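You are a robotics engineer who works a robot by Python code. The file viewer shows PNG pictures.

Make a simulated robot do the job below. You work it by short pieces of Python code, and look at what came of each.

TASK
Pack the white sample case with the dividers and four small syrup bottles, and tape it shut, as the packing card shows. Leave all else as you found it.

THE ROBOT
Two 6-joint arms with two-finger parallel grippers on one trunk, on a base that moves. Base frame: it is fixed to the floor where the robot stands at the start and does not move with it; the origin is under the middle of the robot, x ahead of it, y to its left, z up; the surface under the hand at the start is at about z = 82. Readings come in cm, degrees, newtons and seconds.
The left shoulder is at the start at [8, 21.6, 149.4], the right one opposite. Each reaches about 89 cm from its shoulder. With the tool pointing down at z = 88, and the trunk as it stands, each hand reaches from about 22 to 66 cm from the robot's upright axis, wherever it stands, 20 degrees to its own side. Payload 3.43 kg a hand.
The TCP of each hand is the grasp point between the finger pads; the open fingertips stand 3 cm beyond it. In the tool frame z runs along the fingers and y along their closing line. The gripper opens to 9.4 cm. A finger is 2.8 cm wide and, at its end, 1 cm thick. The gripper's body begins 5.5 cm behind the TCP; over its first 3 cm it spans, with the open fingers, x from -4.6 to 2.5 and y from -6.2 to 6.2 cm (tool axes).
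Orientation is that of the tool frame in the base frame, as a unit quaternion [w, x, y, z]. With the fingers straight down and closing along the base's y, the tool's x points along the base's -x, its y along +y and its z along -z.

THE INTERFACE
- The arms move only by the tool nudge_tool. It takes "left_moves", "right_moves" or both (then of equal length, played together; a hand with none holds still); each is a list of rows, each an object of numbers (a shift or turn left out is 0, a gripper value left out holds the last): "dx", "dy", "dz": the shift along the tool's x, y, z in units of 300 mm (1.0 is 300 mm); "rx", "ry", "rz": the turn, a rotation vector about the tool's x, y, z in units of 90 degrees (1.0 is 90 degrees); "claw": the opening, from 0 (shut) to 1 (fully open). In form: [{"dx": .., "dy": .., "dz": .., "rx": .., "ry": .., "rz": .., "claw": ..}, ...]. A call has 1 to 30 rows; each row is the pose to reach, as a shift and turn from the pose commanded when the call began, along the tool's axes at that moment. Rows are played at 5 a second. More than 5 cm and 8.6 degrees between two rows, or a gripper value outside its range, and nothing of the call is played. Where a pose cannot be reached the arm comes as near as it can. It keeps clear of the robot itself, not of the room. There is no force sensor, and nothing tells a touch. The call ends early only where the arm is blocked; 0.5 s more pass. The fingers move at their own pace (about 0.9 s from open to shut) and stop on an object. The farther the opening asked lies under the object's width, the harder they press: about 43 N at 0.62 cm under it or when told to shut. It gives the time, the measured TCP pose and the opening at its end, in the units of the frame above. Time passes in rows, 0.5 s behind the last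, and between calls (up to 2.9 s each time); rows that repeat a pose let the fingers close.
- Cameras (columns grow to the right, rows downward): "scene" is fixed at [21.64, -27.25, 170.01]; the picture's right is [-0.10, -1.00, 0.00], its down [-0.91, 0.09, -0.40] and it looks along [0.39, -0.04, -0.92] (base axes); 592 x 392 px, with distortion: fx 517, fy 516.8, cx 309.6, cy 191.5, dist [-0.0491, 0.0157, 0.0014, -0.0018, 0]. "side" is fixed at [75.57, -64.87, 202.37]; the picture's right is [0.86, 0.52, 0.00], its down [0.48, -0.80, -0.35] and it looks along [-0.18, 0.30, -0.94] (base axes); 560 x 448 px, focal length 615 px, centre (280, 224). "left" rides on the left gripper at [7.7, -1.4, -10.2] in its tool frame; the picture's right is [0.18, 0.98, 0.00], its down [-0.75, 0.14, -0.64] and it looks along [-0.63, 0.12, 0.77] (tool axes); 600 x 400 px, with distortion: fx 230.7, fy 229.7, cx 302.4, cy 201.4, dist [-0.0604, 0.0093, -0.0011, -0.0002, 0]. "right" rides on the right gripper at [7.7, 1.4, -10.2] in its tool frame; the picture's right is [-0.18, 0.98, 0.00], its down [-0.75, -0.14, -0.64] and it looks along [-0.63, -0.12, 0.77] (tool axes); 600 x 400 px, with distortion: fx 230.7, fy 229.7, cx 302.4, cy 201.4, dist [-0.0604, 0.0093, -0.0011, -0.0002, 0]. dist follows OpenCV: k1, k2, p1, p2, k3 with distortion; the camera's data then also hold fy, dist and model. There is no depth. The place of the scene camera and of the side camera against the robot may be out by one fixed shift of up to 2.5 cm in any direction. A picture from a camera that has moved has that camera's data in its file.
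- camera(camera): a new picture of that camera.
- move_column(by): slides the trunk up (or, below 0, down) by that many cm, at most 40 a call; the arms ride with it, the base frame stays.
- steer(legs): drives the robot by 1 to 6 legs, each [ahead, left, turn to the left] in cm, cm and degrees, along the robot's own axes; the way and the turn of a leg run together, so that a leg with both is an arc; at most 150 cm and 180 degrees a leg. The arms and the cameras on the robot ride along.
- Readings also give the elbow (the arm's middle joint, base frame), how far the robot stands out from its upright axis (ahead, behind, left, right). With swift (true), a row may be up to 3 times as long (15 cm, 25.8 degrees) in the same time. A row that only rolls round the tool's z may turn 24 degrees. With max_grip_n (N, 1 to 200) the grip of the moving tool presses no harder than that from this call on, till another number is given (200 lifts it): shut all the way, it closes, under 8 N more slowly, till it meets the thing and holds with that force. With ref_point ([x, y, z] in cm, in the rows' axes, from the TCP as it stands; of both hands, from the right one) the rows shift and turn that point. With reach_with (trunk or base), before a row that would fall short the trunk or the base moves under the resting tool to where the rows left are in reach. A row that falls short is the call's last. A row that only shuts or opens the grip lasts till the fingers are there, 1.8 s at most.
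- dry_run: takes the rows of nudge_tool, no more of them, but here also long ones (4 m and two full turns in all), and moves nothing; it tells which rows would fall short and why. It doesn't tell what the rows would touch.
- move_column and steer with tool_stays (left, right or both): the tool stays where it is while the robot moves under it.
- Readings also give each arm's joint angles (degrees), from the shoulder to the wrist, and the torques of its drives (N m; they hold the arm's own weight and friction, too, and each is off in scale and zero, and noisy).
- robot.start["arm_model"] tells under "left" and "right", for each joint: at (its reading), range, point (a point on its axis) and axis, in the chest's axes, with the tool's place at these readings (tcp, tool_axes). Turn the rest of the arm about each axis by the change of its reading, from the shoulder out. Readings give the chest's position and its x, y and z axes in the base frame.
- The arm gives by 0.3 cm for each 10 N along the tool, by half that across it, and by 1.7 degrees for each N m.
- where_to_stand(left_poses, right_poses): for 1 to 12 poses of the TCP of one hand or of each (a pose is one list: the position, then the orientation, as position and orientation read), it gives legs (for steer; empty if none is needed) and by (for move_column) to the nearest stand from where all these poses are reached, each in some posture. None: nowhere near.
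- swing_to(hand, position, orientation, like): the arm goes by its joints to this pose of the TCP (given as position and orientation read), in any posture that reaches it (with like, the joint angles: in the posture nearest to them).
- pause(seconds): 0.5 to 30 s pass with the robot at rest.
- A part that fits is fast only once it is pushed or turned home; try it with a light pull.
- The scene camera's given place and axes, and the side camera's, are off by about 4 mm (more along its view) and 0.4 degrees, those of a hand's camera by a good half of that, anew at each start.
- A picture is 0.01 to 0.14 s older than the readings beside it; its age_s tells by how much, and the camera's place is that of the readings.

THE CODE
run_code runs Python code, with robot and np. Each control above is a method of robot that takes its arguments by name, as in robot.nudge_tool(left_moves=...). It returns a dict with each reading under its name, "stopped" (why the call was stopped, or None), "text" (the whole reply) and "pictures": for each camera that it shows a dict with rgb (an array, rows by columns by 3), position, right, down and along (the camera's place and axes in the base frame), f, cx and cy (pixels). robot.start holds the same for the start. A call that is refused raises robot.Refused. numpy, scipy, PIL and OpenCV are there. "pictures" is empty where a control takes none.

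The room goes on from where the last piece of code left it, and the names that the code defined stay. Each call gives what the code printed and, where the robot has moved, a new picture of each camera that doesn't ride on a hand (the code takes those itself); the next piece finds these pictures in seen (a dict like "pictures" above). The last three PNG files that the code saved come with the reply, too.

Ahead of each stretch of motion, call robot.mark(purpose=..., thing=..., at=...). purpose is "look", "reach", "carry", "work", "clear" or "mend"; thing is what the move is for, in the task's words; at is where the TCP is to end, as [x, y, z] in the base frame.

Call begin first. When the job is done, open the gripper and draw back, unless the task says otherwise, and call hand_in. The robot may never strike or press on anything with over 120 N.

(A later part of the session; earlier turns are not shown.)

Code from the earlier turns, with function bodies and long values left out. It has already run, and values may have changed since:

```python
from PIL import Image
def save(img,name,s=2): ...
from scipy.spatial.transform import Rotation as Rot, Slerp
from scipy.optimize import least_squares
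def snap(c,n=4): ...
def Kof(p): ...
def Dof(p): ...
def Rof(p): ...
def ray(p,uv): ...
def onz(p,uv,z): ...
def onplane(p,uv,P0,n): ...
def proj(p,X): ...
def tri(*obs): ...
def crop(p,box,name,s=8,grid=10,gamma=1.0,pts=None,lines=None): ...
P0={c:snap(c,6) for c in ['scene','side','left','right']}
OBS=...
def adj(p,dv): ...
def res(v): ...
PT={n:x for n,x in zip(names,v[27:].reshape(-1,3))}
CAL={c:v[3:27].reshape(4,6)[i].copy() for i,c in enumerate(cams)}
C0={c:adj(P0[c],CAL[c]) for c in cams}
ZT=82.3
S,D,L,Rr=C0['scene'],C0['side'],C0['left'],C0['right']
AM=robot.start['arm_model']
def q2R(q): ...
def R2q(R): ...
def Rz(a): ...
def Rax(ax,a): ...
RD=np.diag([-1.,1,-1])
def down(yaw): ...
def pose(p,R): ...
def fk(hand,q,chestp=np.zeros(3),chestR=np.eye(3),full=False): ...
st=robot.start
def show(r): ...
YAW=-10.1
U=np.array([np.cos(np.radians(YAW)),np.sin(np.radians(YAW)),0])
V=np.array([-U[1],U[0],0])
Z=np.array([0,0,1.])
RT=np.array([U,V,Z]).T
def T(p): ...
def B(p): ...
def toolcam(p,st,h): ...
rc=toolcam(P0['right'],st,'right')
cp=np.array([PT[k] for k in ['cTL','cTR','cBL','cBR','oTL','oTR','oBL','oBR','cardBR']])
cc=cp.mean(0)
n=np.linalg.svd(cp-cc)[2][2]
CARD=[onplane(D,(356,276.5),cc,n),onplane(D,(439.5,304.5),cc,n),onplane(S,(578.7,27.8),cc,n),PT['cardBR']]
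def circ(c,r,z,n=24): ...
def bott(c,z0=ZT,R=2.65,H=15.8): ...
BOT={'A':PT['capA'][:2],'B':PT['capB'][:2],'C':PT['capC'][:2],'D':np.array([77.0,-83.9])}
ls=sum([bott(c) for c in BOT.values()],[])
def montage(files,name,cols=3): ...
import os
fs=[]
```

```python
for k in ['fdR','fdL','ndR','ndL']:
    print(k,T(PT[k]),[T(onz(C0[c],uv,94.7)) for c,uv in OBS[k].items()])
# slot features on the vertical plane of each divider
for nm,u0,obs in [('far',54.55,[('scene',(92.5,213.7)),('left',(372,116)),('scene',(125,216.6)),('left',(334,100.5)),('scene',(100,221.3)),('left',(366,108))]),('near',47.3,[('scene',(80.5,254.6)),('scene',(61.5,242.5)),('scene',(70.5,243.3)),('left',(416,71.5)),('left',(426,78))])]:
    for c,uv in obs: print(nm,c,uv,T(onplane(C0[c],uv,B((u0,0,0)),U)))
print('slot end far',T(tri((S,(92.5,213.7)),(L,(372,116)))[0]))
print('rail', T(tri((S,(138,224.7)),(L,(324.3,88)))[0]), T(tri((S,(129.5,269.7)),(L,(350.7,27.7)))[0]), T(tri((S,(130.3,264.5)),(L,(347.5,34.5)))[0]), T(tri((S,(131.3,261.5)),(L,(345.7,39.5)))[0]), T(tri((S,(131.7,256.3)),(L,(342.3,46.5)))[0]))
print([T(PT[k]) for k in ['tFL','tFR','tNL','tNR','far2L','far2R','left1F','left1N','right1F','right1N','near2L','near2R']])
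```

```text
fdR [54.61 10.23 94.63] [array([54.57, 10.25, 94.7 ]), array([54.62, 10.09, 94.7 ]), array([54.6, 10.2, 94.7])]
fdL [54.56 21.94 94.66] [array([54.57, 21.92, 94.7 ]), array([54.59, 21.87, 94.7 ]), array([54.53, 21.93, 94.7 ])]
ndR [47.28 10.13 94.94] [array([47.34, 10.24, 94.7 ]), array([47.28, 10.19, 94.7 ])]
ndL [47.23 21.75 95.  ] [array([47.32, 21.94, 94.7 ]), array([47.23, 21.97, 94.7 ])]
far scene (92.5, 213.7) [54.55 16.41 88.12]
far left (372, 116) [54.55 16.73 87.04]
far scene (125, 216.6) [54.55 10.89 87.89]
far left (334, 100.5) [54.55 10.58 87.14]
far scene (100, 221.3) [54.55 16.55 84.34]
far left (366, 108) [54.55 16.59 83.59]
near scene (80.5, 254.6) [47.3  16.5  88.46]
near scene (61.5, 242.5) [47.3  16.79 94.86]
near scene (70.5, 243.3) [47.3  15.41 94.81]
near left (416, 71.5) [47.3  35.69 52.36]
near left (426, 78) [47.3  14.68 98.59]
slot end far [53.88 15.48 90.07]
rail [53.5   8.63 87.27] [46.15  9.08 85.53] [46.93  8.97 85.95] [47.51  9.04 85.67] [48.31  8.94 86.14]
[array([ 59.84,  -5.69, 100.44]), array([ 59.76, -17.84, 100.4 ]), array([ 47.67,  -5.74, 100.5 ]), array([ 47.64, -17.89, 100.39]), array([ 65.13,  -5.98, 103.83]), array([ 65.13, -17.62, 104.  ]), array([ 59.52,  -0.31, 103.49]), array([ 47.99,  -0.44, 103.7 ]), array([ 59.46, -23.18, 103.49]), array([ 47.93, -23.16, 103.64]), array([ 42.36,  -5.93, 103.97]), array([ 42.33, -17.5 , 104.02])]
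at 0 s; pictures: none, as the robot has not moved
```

```python
from scipy.ndimage import gaussian_filter1d
def Rt(yaw=0,tilt=0,roll=0):
    "tool orientation, table frame yaw; tilt>0 swings the fingers toward the yaw heading"
    return Rz(YAW+yaw)@Rax((0,1,0),-tilt)@RD@Rz(roll)
STATE={'r':robot.start}
CMD={h:[np.array(robot.start[h+'_position'],float),RD.copy(),1.0] for h in('left','right')}
CMD['left'][0]=np.array([54.66,-3.7,110.4]); CMD['right'][0]=np.array([45.5,-44.7,102.3])
def W(p=None,R=None,g=None,v=20,w=38,t=0): return dict(p=None if p is None else B(p),R=R,g=g,v=v,w=w,t=t)
def path(h,wps,sig=0.16,start=None):
    p,R,g=start or CMD[h]; dt=.02
    Ps=[p];Qs=[Rot.from_matrix(R).as_quat()];Gs=[g]
    for k in wps:
        p1=p if k['p'] is None else k['p']; R1=R if k['R'] is None else k['R']; g1=g if k['g'] is None else k['g']
        rv=Rot.from_matrix(R.T@R1).as_rotvec()
        dur=max(np.linalg.norm(p1-p)/k['v'],np.degrees(np.linalg.norm(rv))/k['w'],k['t'],dt)
        n=int(np.ceil(dur/dt))
        for i in range(1,n+1):
            s=i/n; Ps.append(p+s*(p1-p)); q=Rot.from_matrix(R@Rot.from_rotvec(s*rv).as_matrix()).as_quat()
            Qs.append(q if q@Qs[-1]>0 else -q); Gs.append(g+s*(g1-g))
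        p,R,g=p1,R1,g1
    A=np.c_[np.array(Ps),np.array(Qs),np.array(Gs)]
    pad=int(1.5*sig/dt)
    A=np.r_[np.repeat(A[:1],pad,0),A,np.repeat(A[-1:],pad,0)]
    if sig>0: As=gaussian_filter1d(A,sig/dt,axis=0,mode='nearest',truncate=1.5)
    else: As=A.copy()
    As[-1]=A[-1]
    n=max(1,int(np.ceil((len(A)-1)*dt/.2-1e-6))); idx=np.round(np.linspace(0,len(A)-1,n+1)).astype(int)[1:]
    return [(As[i,:3],Rot.from_quat(As[i,3:7]).as_matrix(),float(np.clip(As[i,7],0,1))) for i in idx]
def rows(h,seq):
    p0,R0,_=CMD[h]; out=[]
    for p,R,g in seq:
        d=R0.T@(p-p0)/30; r=Rot.from_matrix(R0.T@R).as_rotvec()/(np.pi/2)
        out.append(dict(dx=float(d[0]),dy=float(d[1]),dz=float(d[2]),rx=float(r[0]),ry=float(r[1]),rz=float(r[2]),claw=float(g)))
    return out
def dry(**seqs):
    n=max(len(s) for s in seqs.values()); idx=np.unique(np.round(np.linspace(0,n-1,min(n,30))).astype(int))
    r=robot.dry_run(**{h+'_moves':rows(h,[s[min(i,len(s)-1)] for i in idx]) for h,s in seqs.items()}); print(n,'rows:',r['text']); return r
def report(r,hs=('left','right')):
    STATE['r']=r
    for h in hs:
        p=np.array(r[h+'_position']);R=q2R(r[h+'_orientation'])
        print(h,'T',T(p),'err',T(p-CMD[h][0]),'rot',np.degrees(Rot.from_matrix(R@CMD[h][1].T).as_rotvec())@RT,'gap',r[h+'_finger_gap'],'q',r[h+'_joint angles'],'tq',r[h+'_joint torques'])
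    print('t',r['time'],'stopped',r['stopped'],'trunk',r['trunk travel left (down, up)'],'base',r['robot x, y, heading'])
def sync(h,r=None):
    r=r or STATE['r']; CMD[h][0]=np.array(r[h+'_position'],float); CMD[h][1]=q2R(r[h+'_orientation'])
def play(kw={},**seqs):
    n=max(len(s) for s in seqs.values()); k=int(np.ceil(n/30)); cuts=np.round(np.linspace(0,n,k+1)).astype(int)
    for a,b in zip(cuts[:-1],cuts[1:]):
        part={h:[s[min(i,len(s)-1)] for i in range(a,b)] for h,s in seqs.items()}
        r=robot.nudge_tool(**{h+'_moves':rows(h,s) for h,s in part.items()},**kw)
        for h,s in part.items(): CMD[h]=[s[-1][0].copy(),s[-1][1].copy(),s[-1][2]]
        if r['stopped']:
            print('STOPPED',r['text']); break
    report(r,tuple(seqs)); return r
def mark(purpose,thing,at): robot.mark(purpose=purpose,thing=thing,at=[round(float(x),1) for x in B(at)])
def ik(h,p,R,base=(0,0,0),zc=149.4,q0=None):
    cR=Rz(base[2]); cp=np.array([base[0],base[1],zc]); m=AM[h]
    q0=np.array(q0 if q0 is not None else m['at'],float); act=[0,1,3,4,5,6]
    lo=np.array([m['range'][i][0] for i in act]); hi=np.array([m['range'][i][1] for i in act])
    def f(x):
        q=np.zeros(7);q[act]=x; P,Rq=fk(h,q,cp,cR)
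        return np.r_[P-p,np.degrees(Rot.from_matrix(Rq@R.T).as_rotvec())*.3]
    s=least_squares(f,np.clip(q0[act],lo+.5,hi-.5),bounds=(lo,hi),max_nfev=60)
    q=np.zeros(7);q[act]=s.x; return q,float(np.linalg.norm(s.fun))
def tip(p,R,back=3.0): return np.array(p,float)-back*T(R[:,2])   # TCP (table frame) for a fingertip place
Rp=Rt(-90,20); Rx=Rt(0,20)
g2=tip((54.57,16.07,94.7-2.2),Rp); 
cross=tip((47.3,16.07,94.7-2.2+12.4),Rx); crossd=tip((47.3,16.07,94.7-2.2+3),Rx)
for nm,p,R in [('g2',g2,Rp),('cross',cross,Rx),('crossd',crossd,Rx),('g1',(47.3,13.6,96.2),Rt(-90)),('top',(53.7,-14.3,117),Rt(-90)),('in',(53.7,-14.3,96.2),Rt(-90)),('top',(53.7,-9.3,117),Rt(90)),('in',(53.7,-9.3,96.2),Rt(90))]:
    print(nm,np.round(p,1),*ik('left',B(p),R)); dry(left=[(B(p),R,1)])
```

```text
g2 [54.6 17.1 95.3] [ -8.44  25.15   0.    64.99  19.99 -90.71 -91.5 ] 2.5904192942064974e-14
1 rows: every row is in reach
cross [ 46.3  16.1 107.7] [ -20.67    4.86    0.    116.47   -3.67 -101.64    9.21] 2.321523244186685e-14
1 rows: every row is in reach
crossd [46.3 16.1 98.3] [-20.67   0.68   0.   103.78  -3.61 -84.8   10.28] 2.94141249685342e-14
1 rows: every row is in reach
g1 [47.3 13.6 96.2] [-21.91  13.79   0.    85.69   0.   -99.5  -78.18] 5.966837417311708e-13
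1 rows: every row is in reach
top [ 53.7 -14.3 117. ] [ -46.76   51.88    0.     58.36    0.01 -110.26  -53.34] 3.135520535620358e-14
1 rows: every row is in reach
in [ 53.7 -14.3  96.2] [-46.76  55.89   0.    12.47   0.01 -65.75 -53.34] 1.103946271805488
1 rows: left hand would fall short: row 1 (row 1: the arm is stretched; short by 2.1 cm and 8.0 degrees; the last pose is in reach with the trunk moved by -5.0 cm; with reach_with the robot looks for a place from which the rows are in reach)
top [ 53.7  -9.3 117. ] [ -42.85   46.31    0.     69.11    0.01 -115.    122.76] 0.24674592616073177
1 rows: left hand would fall short: row 1 (row 1: joint 5 at its end (1 is at the shoulder); short by 14.2 cm and 68.0 degrees; no clear posture reaches the last pose from here; it does with the base 7.1 cm ahead and 7.1 to the left; it does with the tool turned by [-3.0, -15.0, 0.0] degrees about the base axes; with reach_with the robot looks for a place from which the rows are in reach)
in [53.7 -9.3 96.2] [-42.85  46.36   0.    31.28   0.01 -77.65 122.76] 2.990235211750189e-14
1 rows: every row is in reach
at 0 s; pictures: scene, side
```

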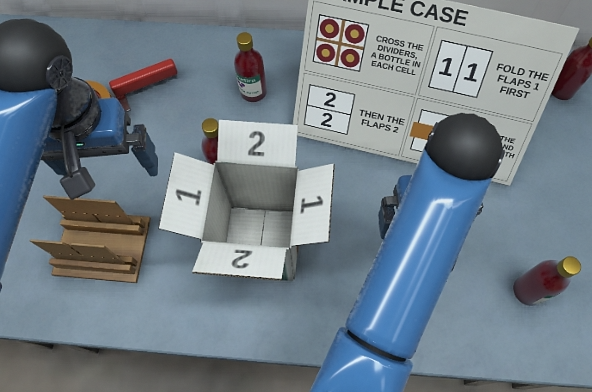

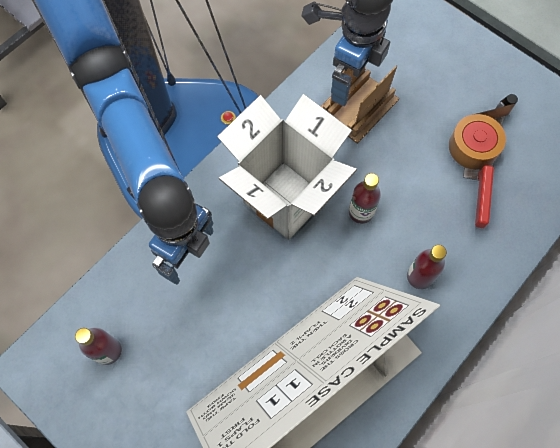

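```python
g2=tip((54.57,16.07,94.7-2.2),Rp)
seq=path('left',[W(g2+[0,0,6],Rp,0.3),W(g2,v=10)])
dry(left=seq)
mark('reach','divider with the slot down',g2)
r=play(left=seq)
def cam(c,n=3):
    p=snap(c,n)
    return adj(p,CAL[c]) if c in('scene','side') else p
Lp=cam('left'); save(Lp['rgb'],'a.png',2.3)
print(Lp['position'], toolcam(Lp,r,'left')['position'])
```

```text
19 rows: every row is in reach
left T [54.51 17.01 95.49] err [-0.06 -0.08  0.17] rot [0.11 0.14 0.1 ] gap 2.91 q [-8.5, 24.9, 0.0, 65.7, 19.9, -91.1, -91.2] tq [-0.42, 18.05, 0.14, 5.86, 0.35, -0.34, -0.05]
t 4.3 stopped None trunk [-82.6, 1.4] base [-0.26, -0.28, -0.2]
[ 57.11  17.93 102.39] [  7.68  -1.43 -10.11]
at 4 s; pictures: scene, side, a.png
```

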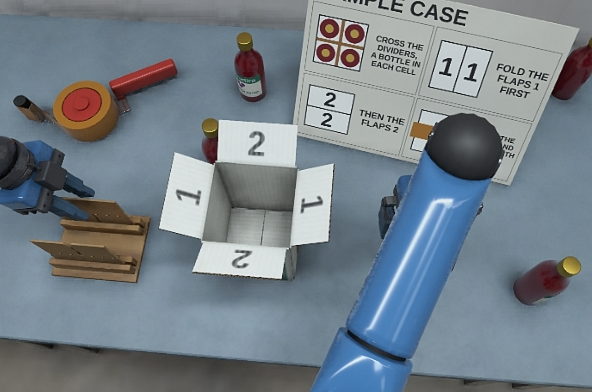

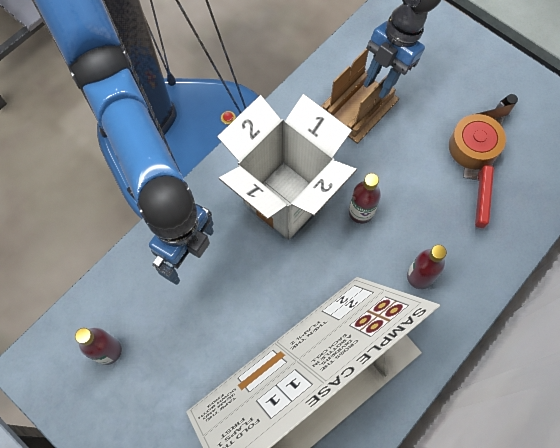

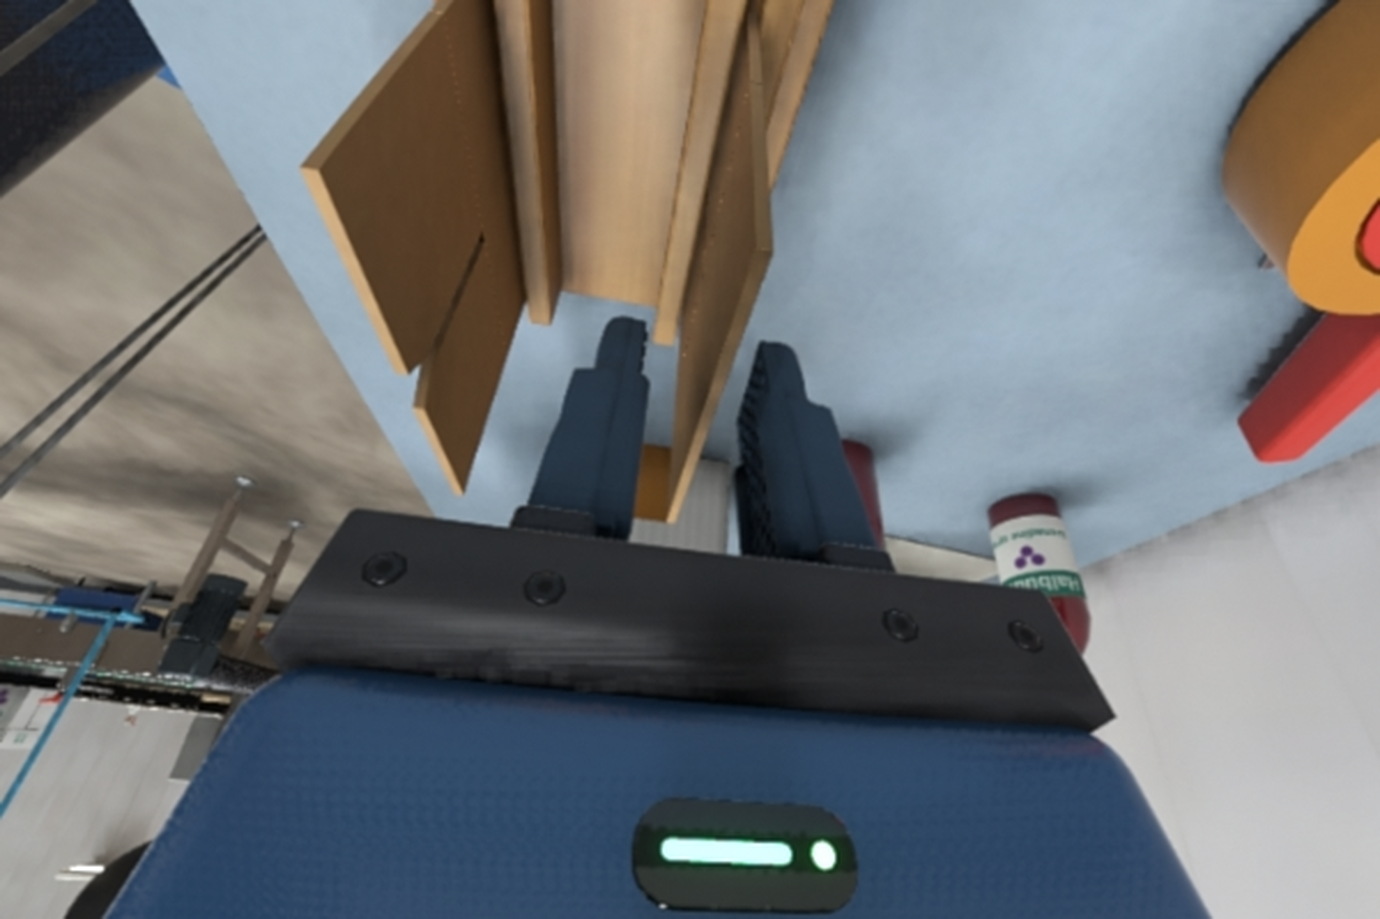

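```python
Sp=cam('scene',6); Dp=cam('side',6)
f=lambda X,Y:((X)/2.3-.5,(Y)/2.3-.5)
for nm,k,uv in [('d2L','fdL',f(764,250)),('d2R','fdR',f(672,522)),('d1L','ndL',f(310,166)),('d1R','ndR',f(460,492))]:
    X,e=tri((Lp,uv),*[(C0[c],o) for c,o in OBS[k].items()]); print(nm,T(X),e,T(onz(Lp,uv,94.7)))
print('mouth',T(onz(Lp,f(405,372),94.7)),T(onz(Lp,f(419,405),94.7)),'slot end',T(onplane(Lp,f(482,238),B((47.5,0,0)),U)))
print('thick',T(onz(Lp,f(302,165),94.7)),T(onz(Lp,f(319,167),94.7)),T(onz(Lp,f(756,249),94.7)),T(onz(Lp,f(772,251),94.7)))
crop(Sp,(0,50,185,150),'a.png',8,gamma=.7)
crop(Lp,(120,0,370,240),'b.png',5,gamma=.7)
```

```text
d2L [54.62 21.98 94.6 ] [0.14, 0.01, 0.07, 0.06] [54.74 22.06 94.7 ]
d2R [54.65 10.23 94.6 ] [0.13, 0.08, 0.1, 0.02] [54.77 10.42 94.7 ]
d1L [47.29 22.01 94.61] [0.02, 0.06, 0.06] [47.38 22.09 94.7 ]
d1R [47.33 10.25 94.59] [0.02, 0.05, 0.06] [47.44 10.53 94.7 ]
mouth [47.45 16.97 94.7 ] [47.42 15.62 94.7 ] slot end [47.5  16.23 88.69]
thick [47.25 22.09 94.7 ] [47.52 22.1  94.7 ] [54.6  22.05 94.7 ] [54.88 22.07 94.7 ]
at 4 s; pictures: a.png, b.png
```

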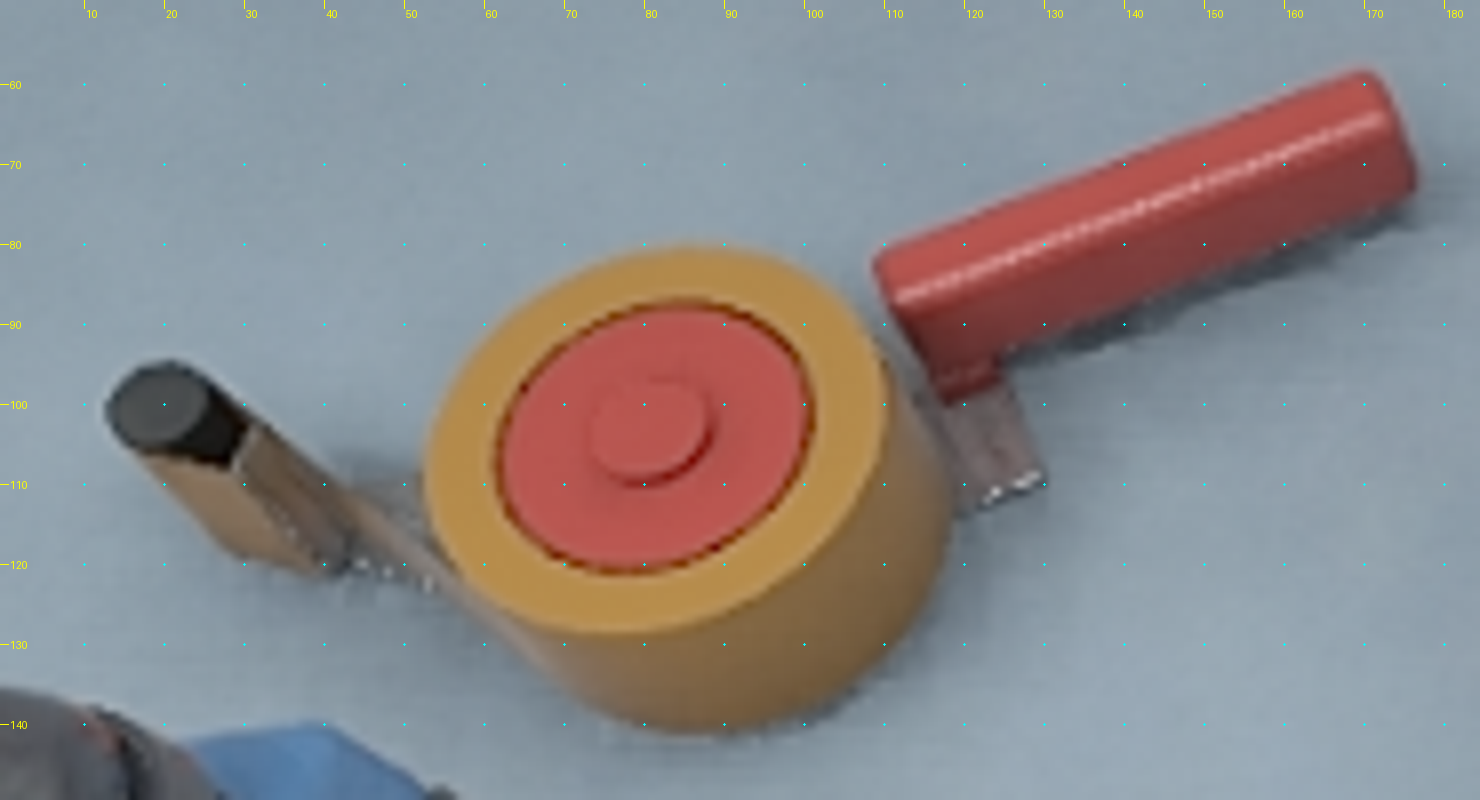

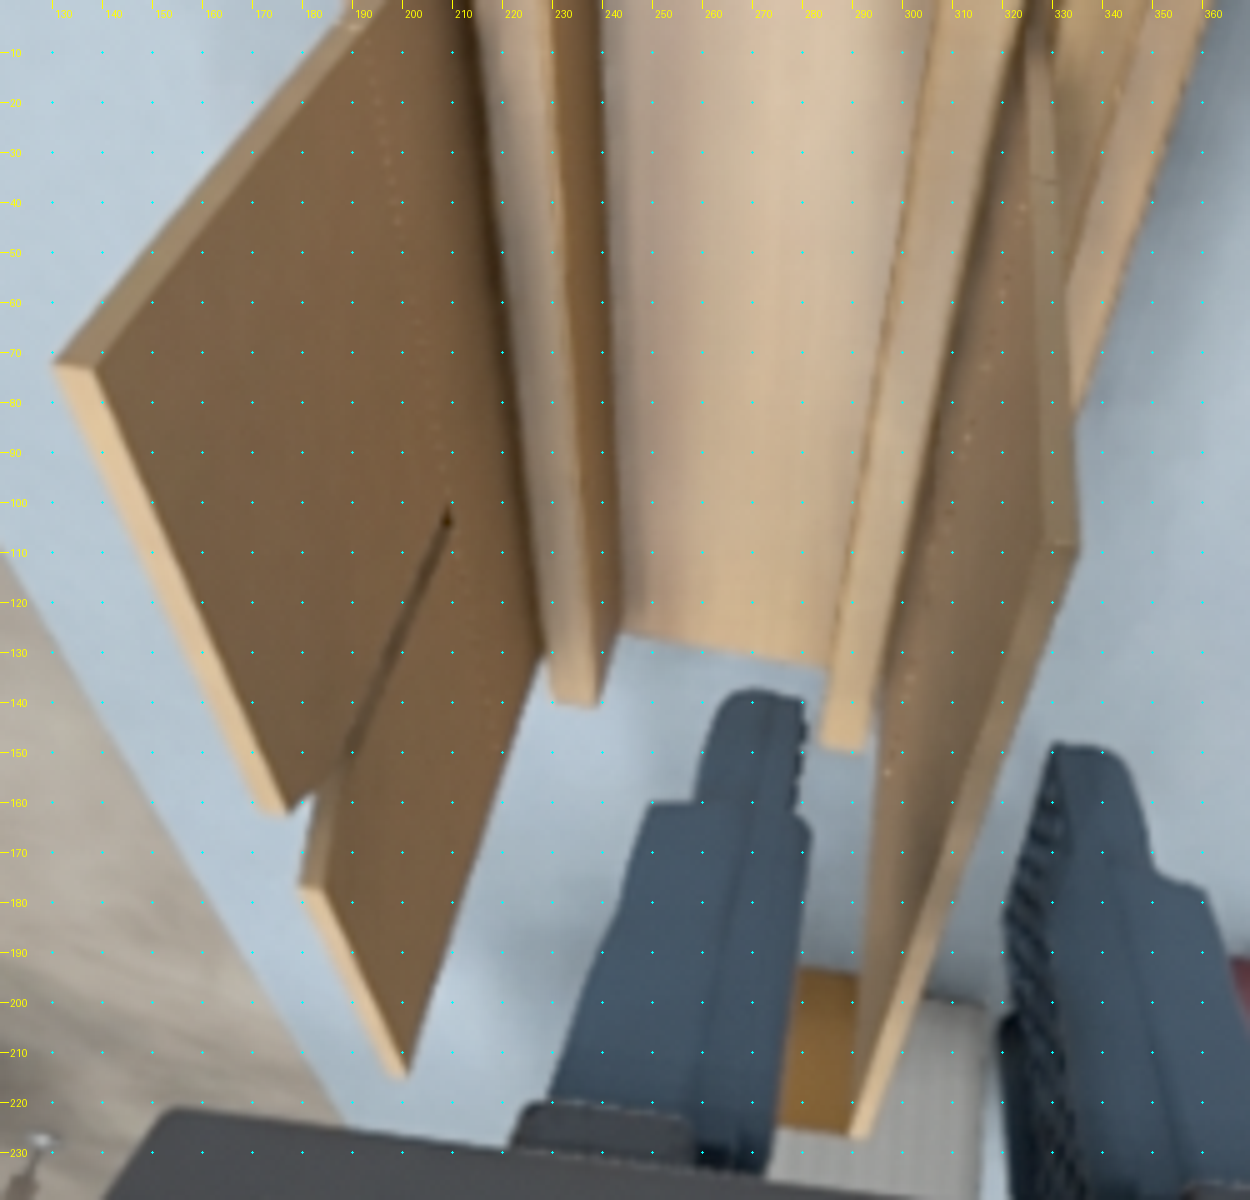

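```python
mark('reach','divider with the slot down',g2)
r=play(dict(max_grip_n=25),left=[(CMD['left'][0],CMD['left'][1],0.0)])
def d2(u,v,lift,yaw): 
    R=Rt(yaw,20); return tip((u,v,92.5+lift),R),R
a=d2(54.6,16.07,4,-90); b=d2(55.2,16.1,12.8,-20); c=d2(47.33,16.13,12.7,0)
seq=path('left',[W(*a,v=12),W(*b),W(*c,v=12)])
dry(left=seq)
mark('carry','divider with the slot down',c[0])
r=play(left=seq)
Lp=cam('left'); Sp=cam('scene'); Dp=cam('side')
save(Lp['rgb'],'a.png',2.3); crop(Sp,(0,140,170,295),'b.png',7,gamma=.8); crop(Dp,(300,10,420,150),'c.png',8,gamma=.8)
```

```text
left T [54.38 17.1  95.46] err [-0.19  0.01  0.14] rot [0.11 0.14 0.1 ] gap 0.54 q [-8.5, 24.8, 0.0, 65.9, 19.9, -91.2, -91.1] tq [-0.49, 17.52, 0.1, 6.15, 0.43, -0.29, -0.05]
t 5.7 stopped None trunk [-82.6, 1.4] base [-0.26, -0.28, -0.2]
17 rows: every row is in reach
left T [ 46.25  15.99 108.  ] err [-0.05 -0.14 -0.02] rot [ 0.07 -0.11 -0.14] gap 0.56 q [-20.9, 4.9, 0.0, 116.9, -3.8, -101.9, 9.2] tq [-0.45, 12.02, 0.08, 5.46, 0.0, -0.03, -0.09]
t 9.3 stopped None trunk [-82.6, 1.4] base [-0.26, -0.28, -0.2]
at 9 s; pictures: scene, side, a.png, b.png, c.png
```

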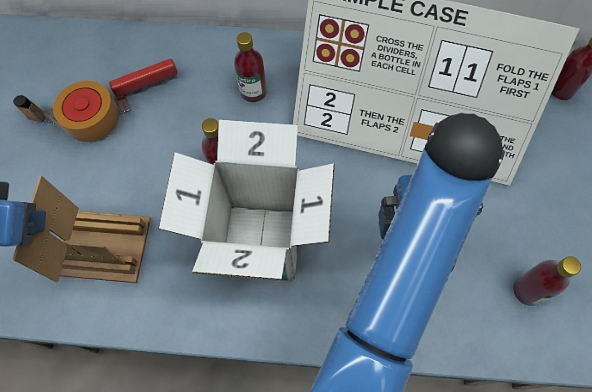

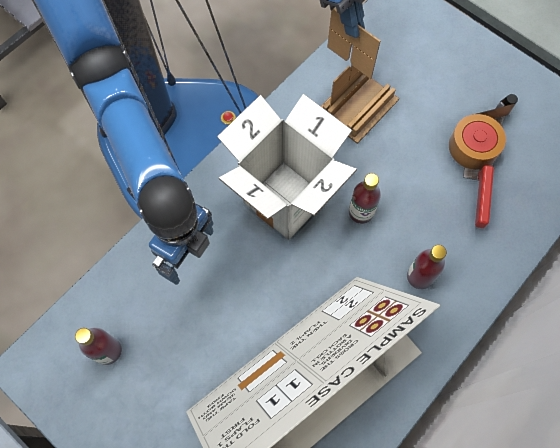

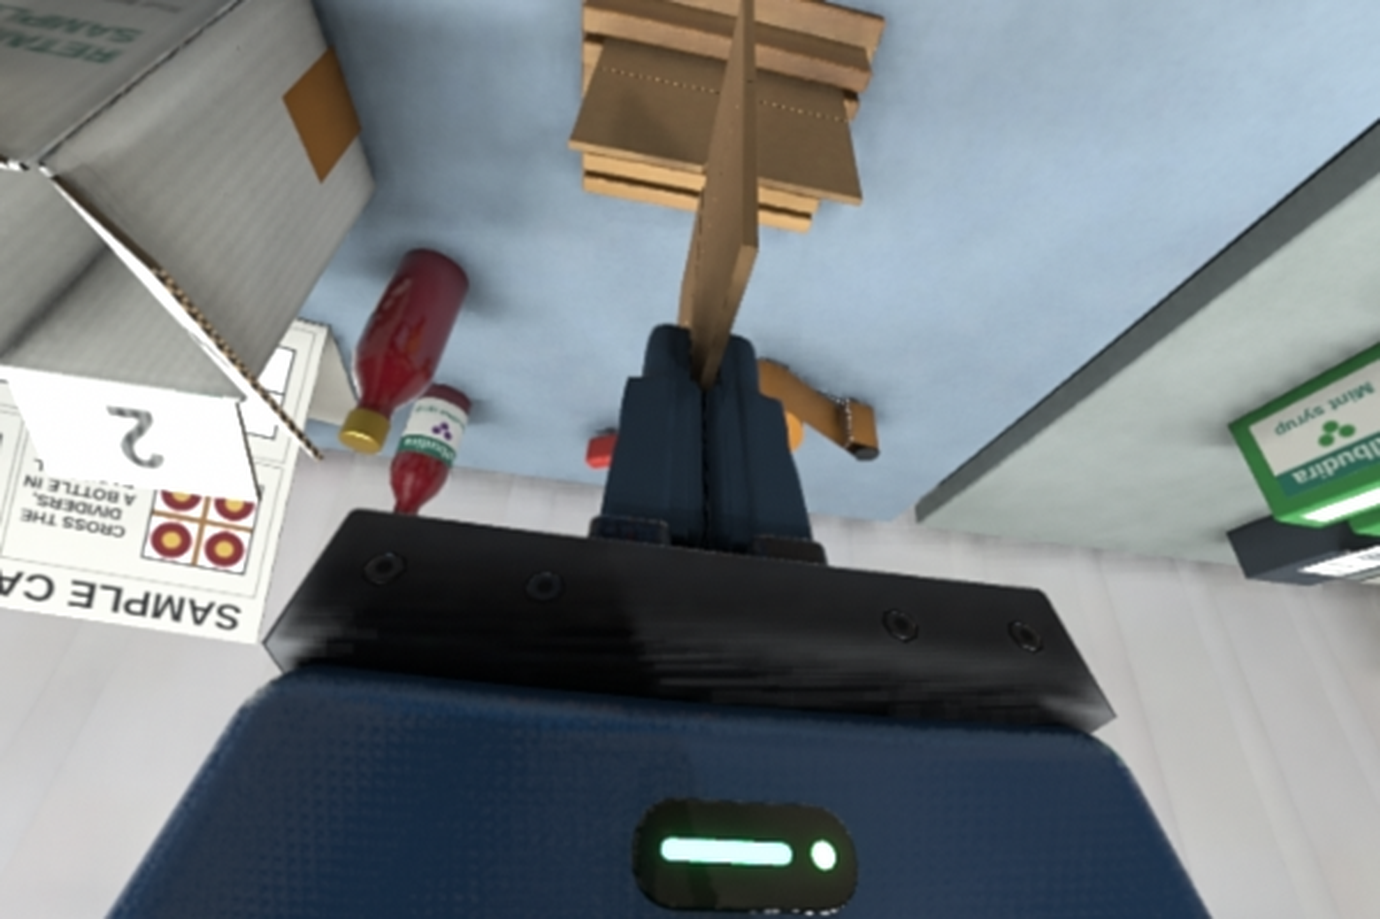

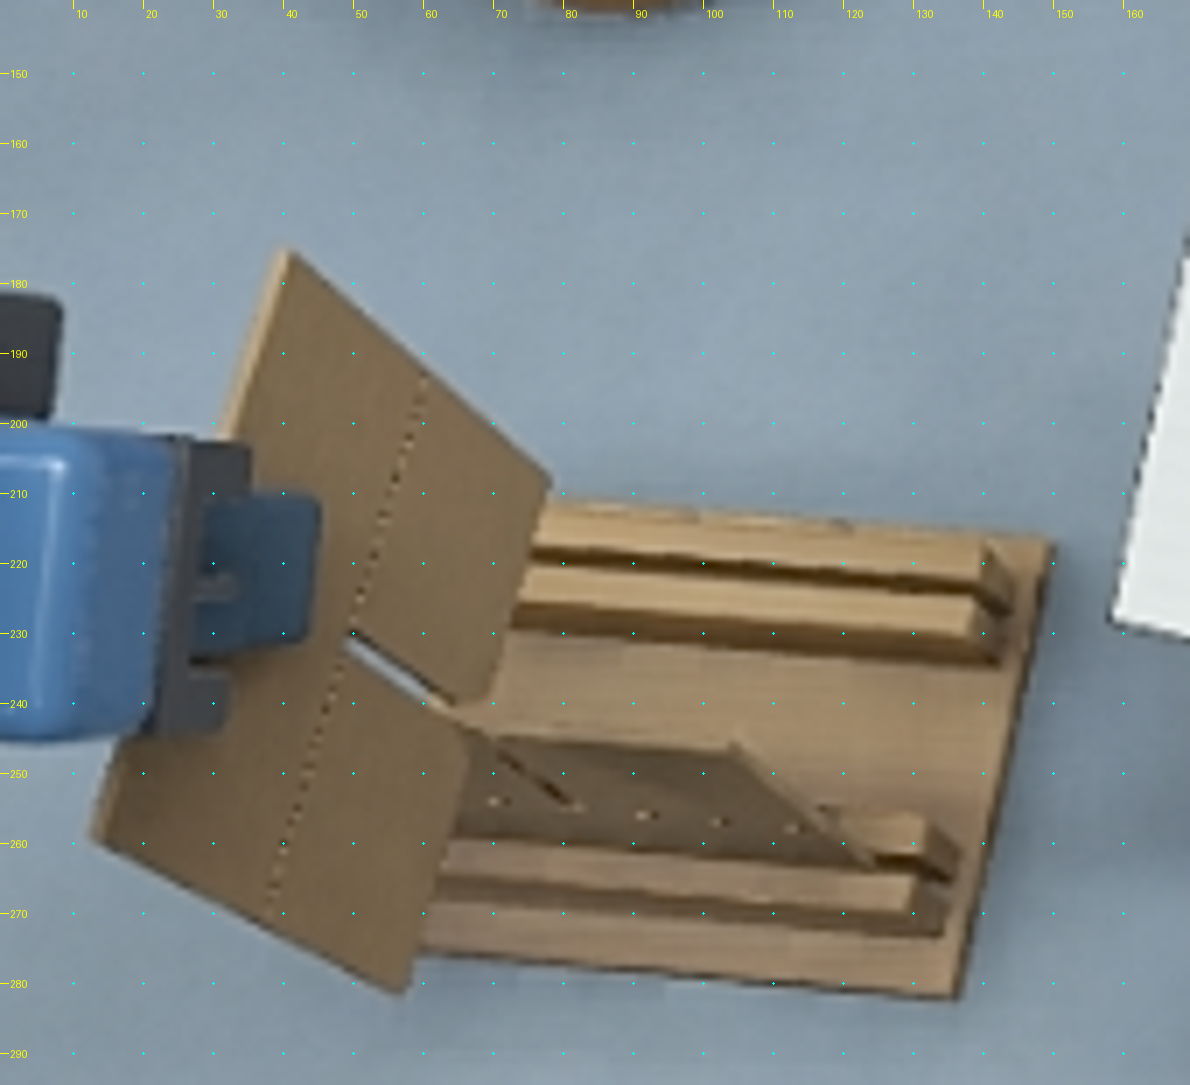

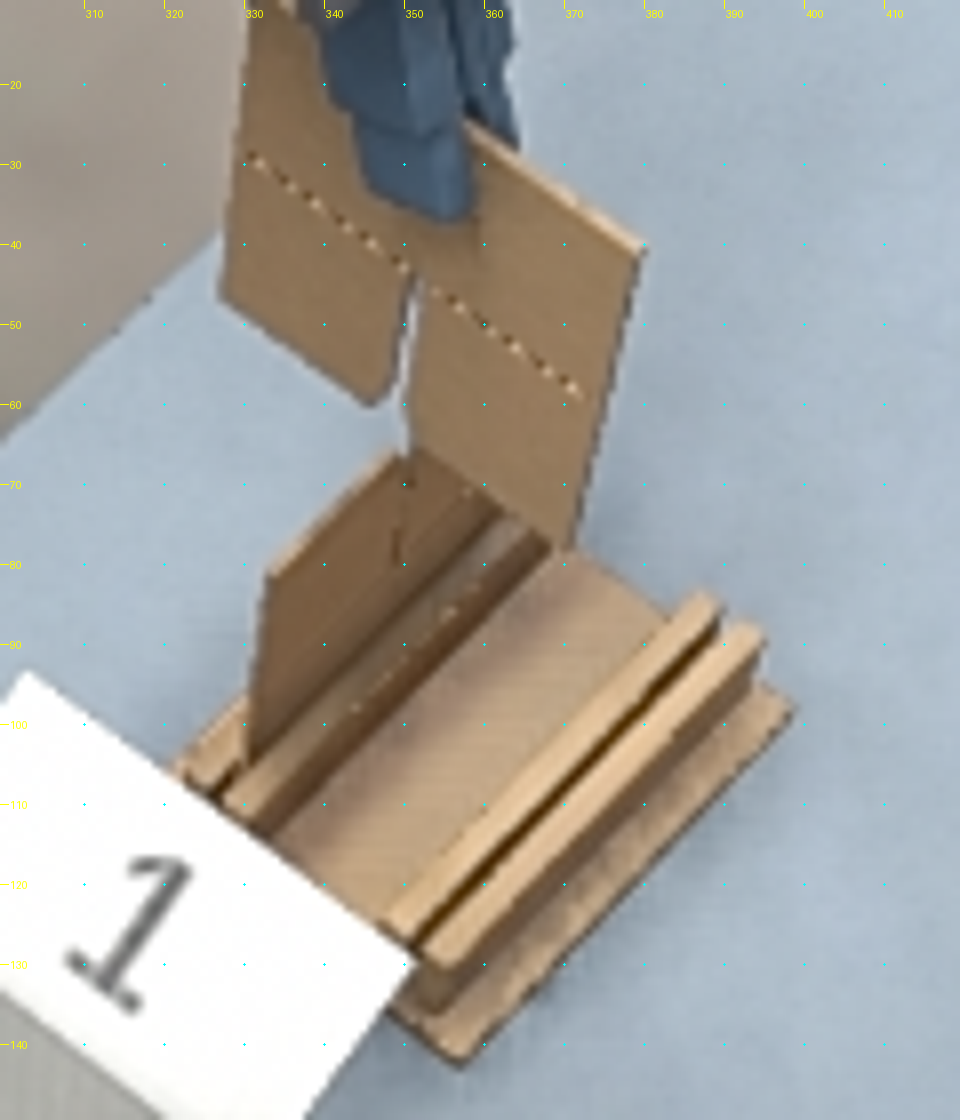

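```python
for nm,obs in [('farTop',[(Sp,(40,175.3)),(Dp,(379.5,40.7))]),('farBot',[(Sp,(78,208.3)),(Dp,(370.5,79))]),('nearBot',[(Sp,(57,281.5)),(Dp,(327,46.8))]),('nearTop',[(Sp,(12.5,258.5)),(Lp,f(748,247))]),('slotend',[(Sp,(49,230.7)),(Dp,(351.5,43.7))]),
  ('d1R',[(Sp,(104.2,245.9)),(Dp,(333,81.3)),(Lp,f(570,145))])]:
    X,e=tri(*obs); print(nm,T(X),e)
print('d1L',T(onz(Lp,f(861,201),94.6)),'d1R',T(onz(Lp,f(570,145),94.6)))
print('rail',T(tri((Sp,(139.5,216.7)),(Dp,(355,130.3)))[0]),T(tri((Sp,(138,224.5)),(Dp,(347,124.7)))[0]))
crop(Lp,(230,0,400,210),'a.png',6,gamma=.7)
```

```text
farTop [ 52.8   15.61 107.29] [0.03, 0.03]
farBot [52.85 15.51 95.11] [0.03, 0.03]
nearBot [41.28 15.61 95.31] [0.04, 0.04]
nearTop [ 41.29  15.89 107.07] [0.14, 0.14]
slotend [ 47.03  15.53 101.43] [0.02, 0.02]
d1R [47.32 10.28 94.64] [0.05, 0.03, 0.03]
d1L [47.18 21.88 94.6 ] d1R [47.3  10.28 94.6 ]
rail [55.39  9.09 85.81] [53.58  8.55 86.93]
at 9 s; pictures: a.png
```

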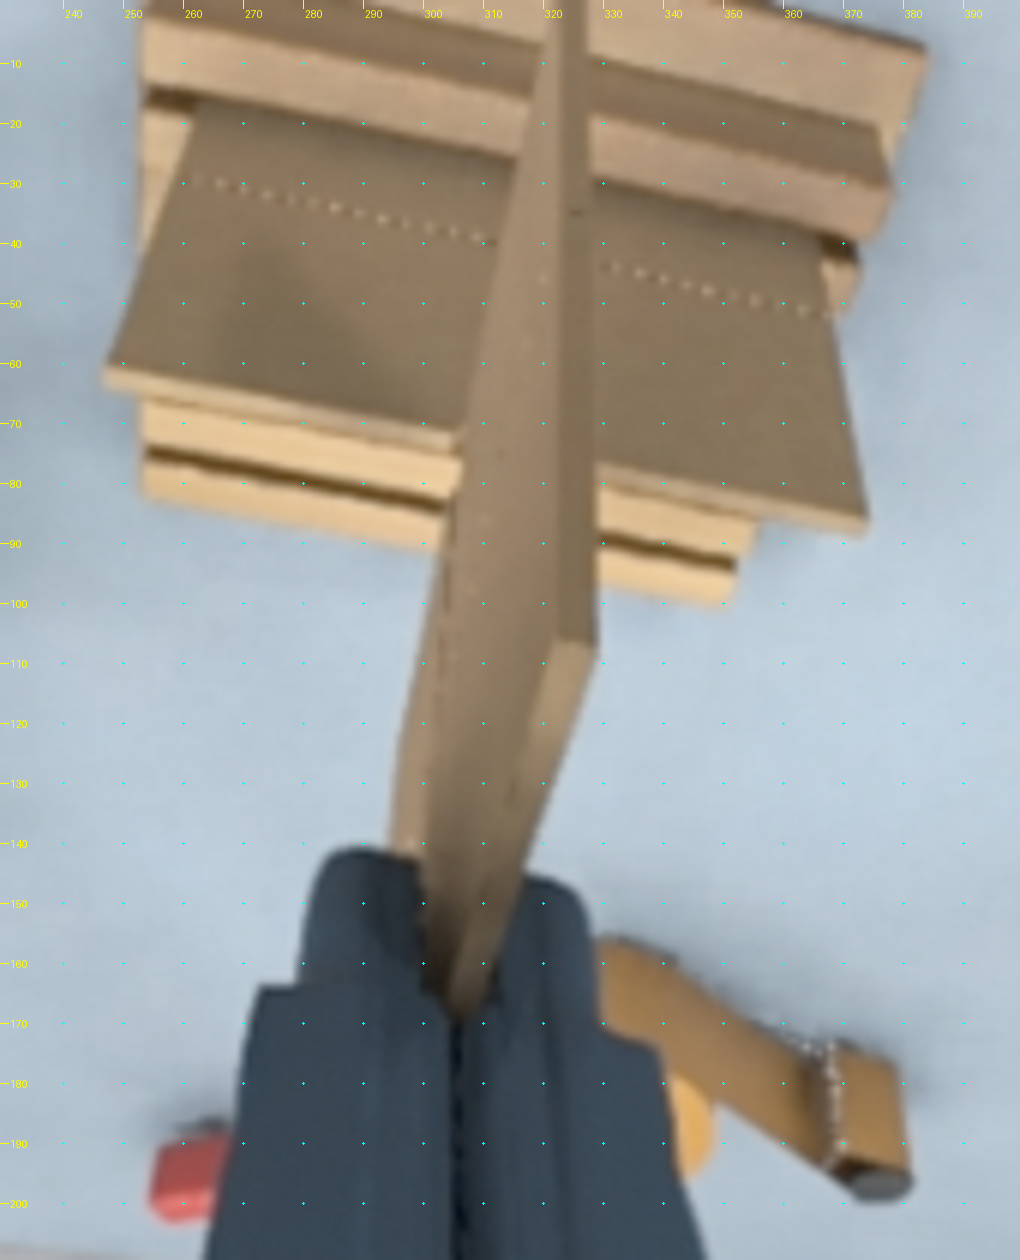

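```python
for uv in [(322.3,106),(328.7,107),(322.8,34.5),(327.8,35),(323,2),(327.5,2)]:
    print(uv,T(onplane(Lp,uv,B((41.3,0,0)),U)))
print('far bottom',T(onz(Lp,(302.8,92),95.2)), T(onz(Lp,(306,80),95.2)))
print(T(onz(Lp,(246.5,62),94.6)),T(onz(Lp,(374.3,87.3),94.6)))
```

```text
(322.3, 106) [ 41.3   15.72 106.85]
(328.7, 107) [ 41.3   15.98 106.84]
(322.8, 34.5) [ 41.3   15.65 100.77]
(327.8, 35) [ 41.3   15.93 100.69]
(323, 2) [41.3  15.61 96.15]
(327.5, 2) [41.3  15.91 95.97]
far bottom [48.75 15.5  95.2 ] [47.51 15.58 95.2 ]
[47.27 10.21 94.6 ] [47.21 21.94 94.6 ]
at 9 s; pictures: none, as the robot has not moved
```

```python
p0=T(CMD['left'][0]); e=p0+[0.25,0.3,-9.25]
seq=path('left',[W(p0+[0.25,0.3,-0.4],v=3),W(p0+[0.25,0.3,-5.2],v=10),W(e,v=4)],sig=.12)
mark('work','dividers: cross them',e)
r=play(left=seq)
Lp=cam('left'); Sp=cam('scene'); Dp=cam('side')
save(Lp['rgb'],'a.png',2); crop(Sp,(0,160,170,305),'b.png',6,gamma=.8); crop(Dp,(300,10,420,150),'c.png',7,gamma=.8)
```

```text
left T [46.53 16.39 98.88] err [-0.03 -0.04  0.11] rot [ 0.05 -0.11 -0.03] gap 0.56 q [-20.0, 0.8, 0.0, 104.6, -3.5, -85.6, 9.7] tq [-0.16, 10.3, -0.03, 6.22, -0.08, 0.09, -0.05]
t 11.7 stopped None trunk [-82.6, 1.4] base [-0.26, -0.28, -0.2]
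at 12 s; pictures: scene, side, a.png, b.png, c.png
```

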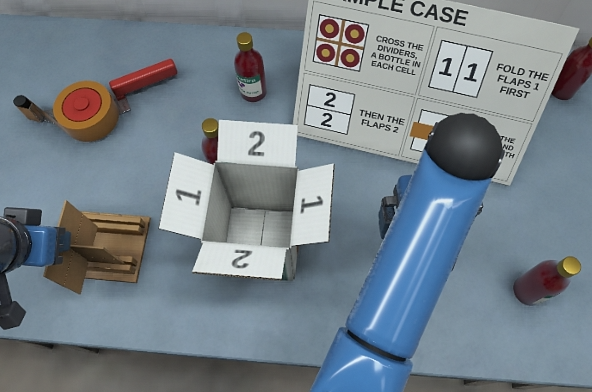

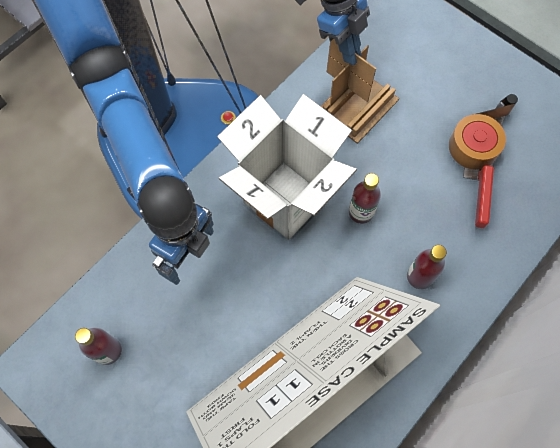

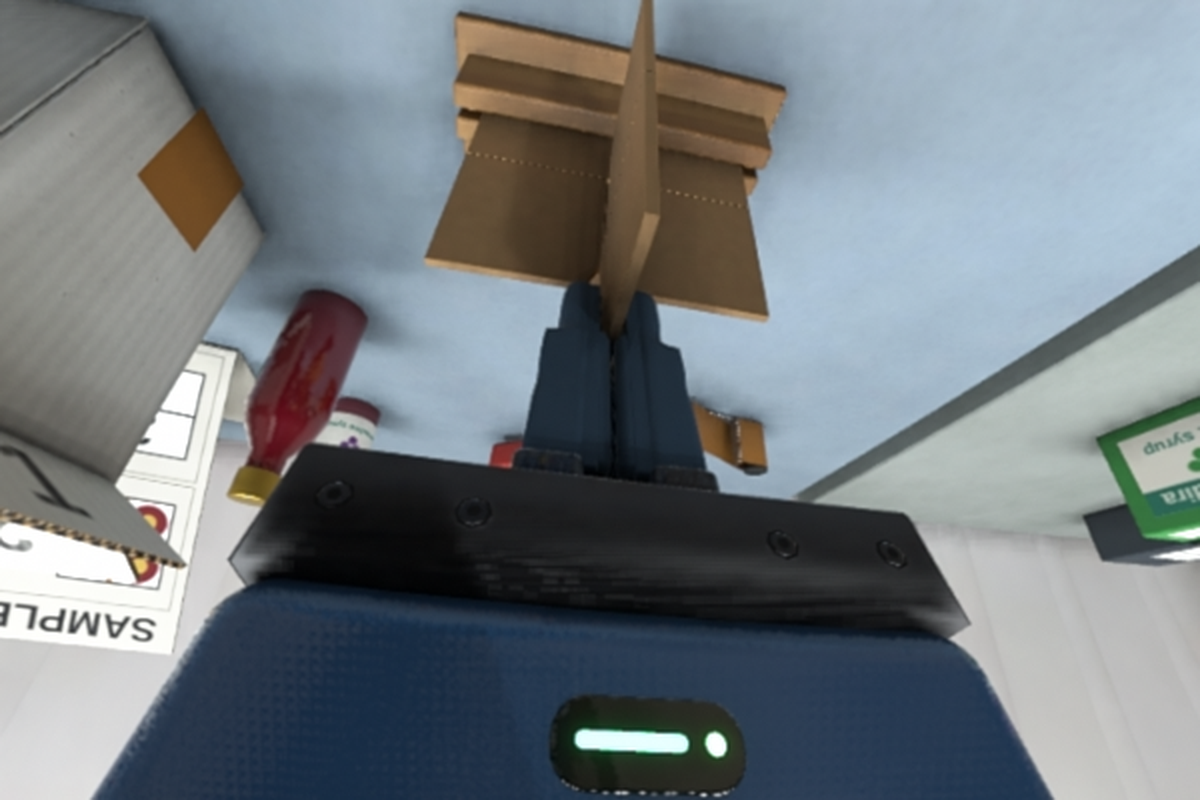

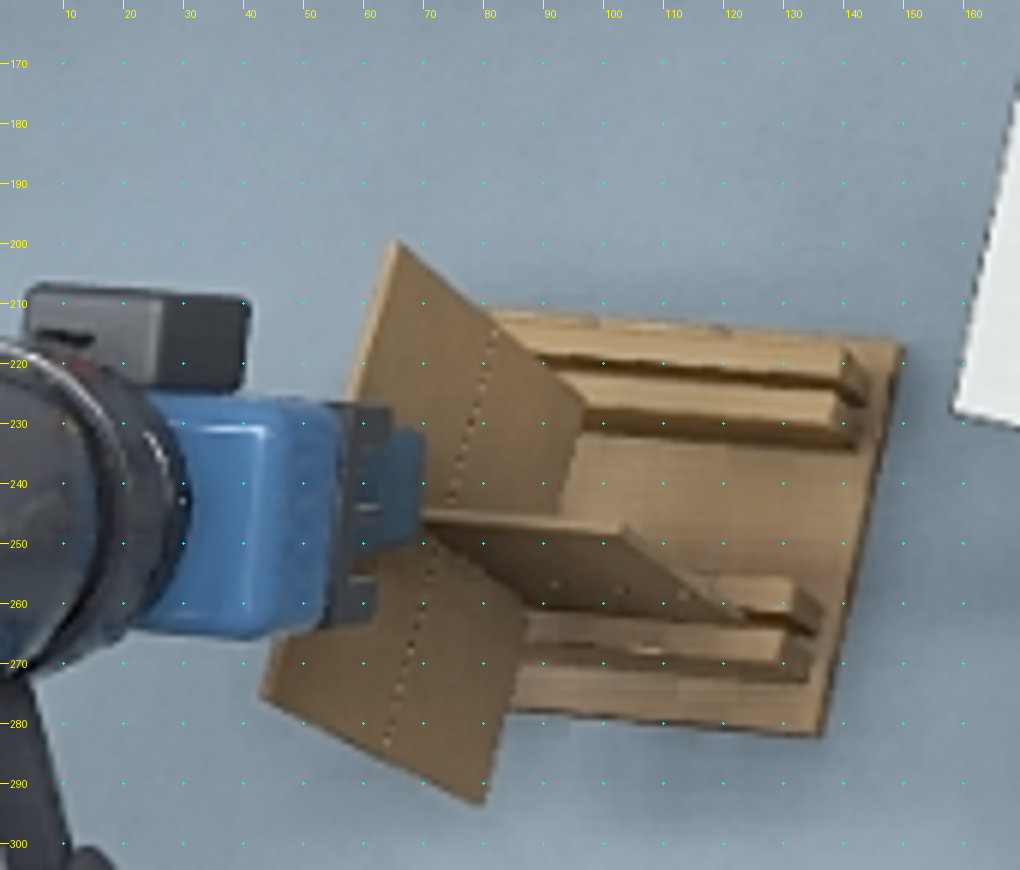

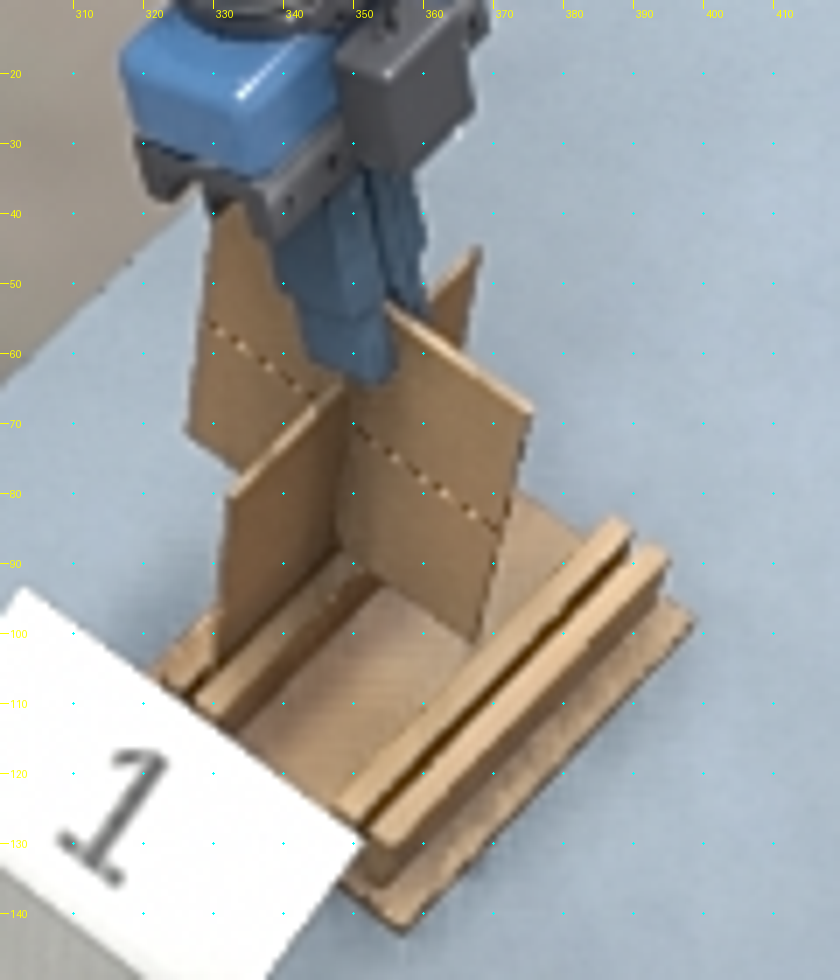

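```python
print('floor',T(onplane(S,(230.9,207.1),B((59.8,0,0)),U)),T(onplane(D,(282.6,163.1),B((0,-5.72,0)),V)),T(onplane(L,(134.3,55.5),B((0,-17.86,0)),V)))
d1R=T(tri((Sp,(103.5,246.7)),(Dp,(332.5,80)),(Lp,(212.5,130.3)))[0]); d1L=T(tri((Dp,(368,44.5)),(Lp,(383,159)))[0]); print(d1R,d1L)
print('d2',T(tri((Sp,(65.3,199.5)),(Dp,(375.3,68.3)))[0]),T(tri((Sp,(96.7,226)),(Dp,(367.5,101.5)))[0]),T(tri((Sp,(80,293.3)),(Dp,(326,71)))[0]))
p0=T(CMD['left'][0]); g1=np.array([47.22,13.6,96.05])
seq=path('left',[W(p0,g=0.25,t=.5),W(p0+[0.2,0,4.0],v=12),W((47.22,13.6,102.8),Rt(-90),0.25),W(g1,v=10)],sig=.14)
dry(left=seq)
mark('reach','crossed dividers',g1)
r=play(left=seq)
Lp=cam('left'); Sp=cam('scene'); Dp=cam('side')
save(Lp['rgb'],'a.png',2); crop(Sp,(0,160,170,305),'b.png',6,gamma=.8); crop(Dp,(300,10,420,150),'c.png',7,gamma=.8)
```

```text
floor [59.8  -5.55 82.18] [47.7  -5.72 82.21] [ 59.41 -17.86  83.17]
[47.12 10.33 94.78] [47.09 22.   94.67]
d2 [53.  16.2 98.2] [53.08 16.09 86.14] [41.44 15.96 86.45]
22 rows: every row is in reach
left T [47.25 13.45 95.9 ] err [ 0.03 -0.15 -0.15] rot [0.16 0.01 0.12] gap 2.35 q [-21.9, 13.5, 0.0, 85.6, -0.1, -99.1, -78.1] tq [-0.19, 13.89, 0.11, 6.36, -0.01, -0.27, -0.01]
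t 16.4 stopped None trunk [-82.6, 1.4] base [-0.26, -0.28, -0.2]
at 16 s; pictures: scene, side, a.png, b.png, c.png
```

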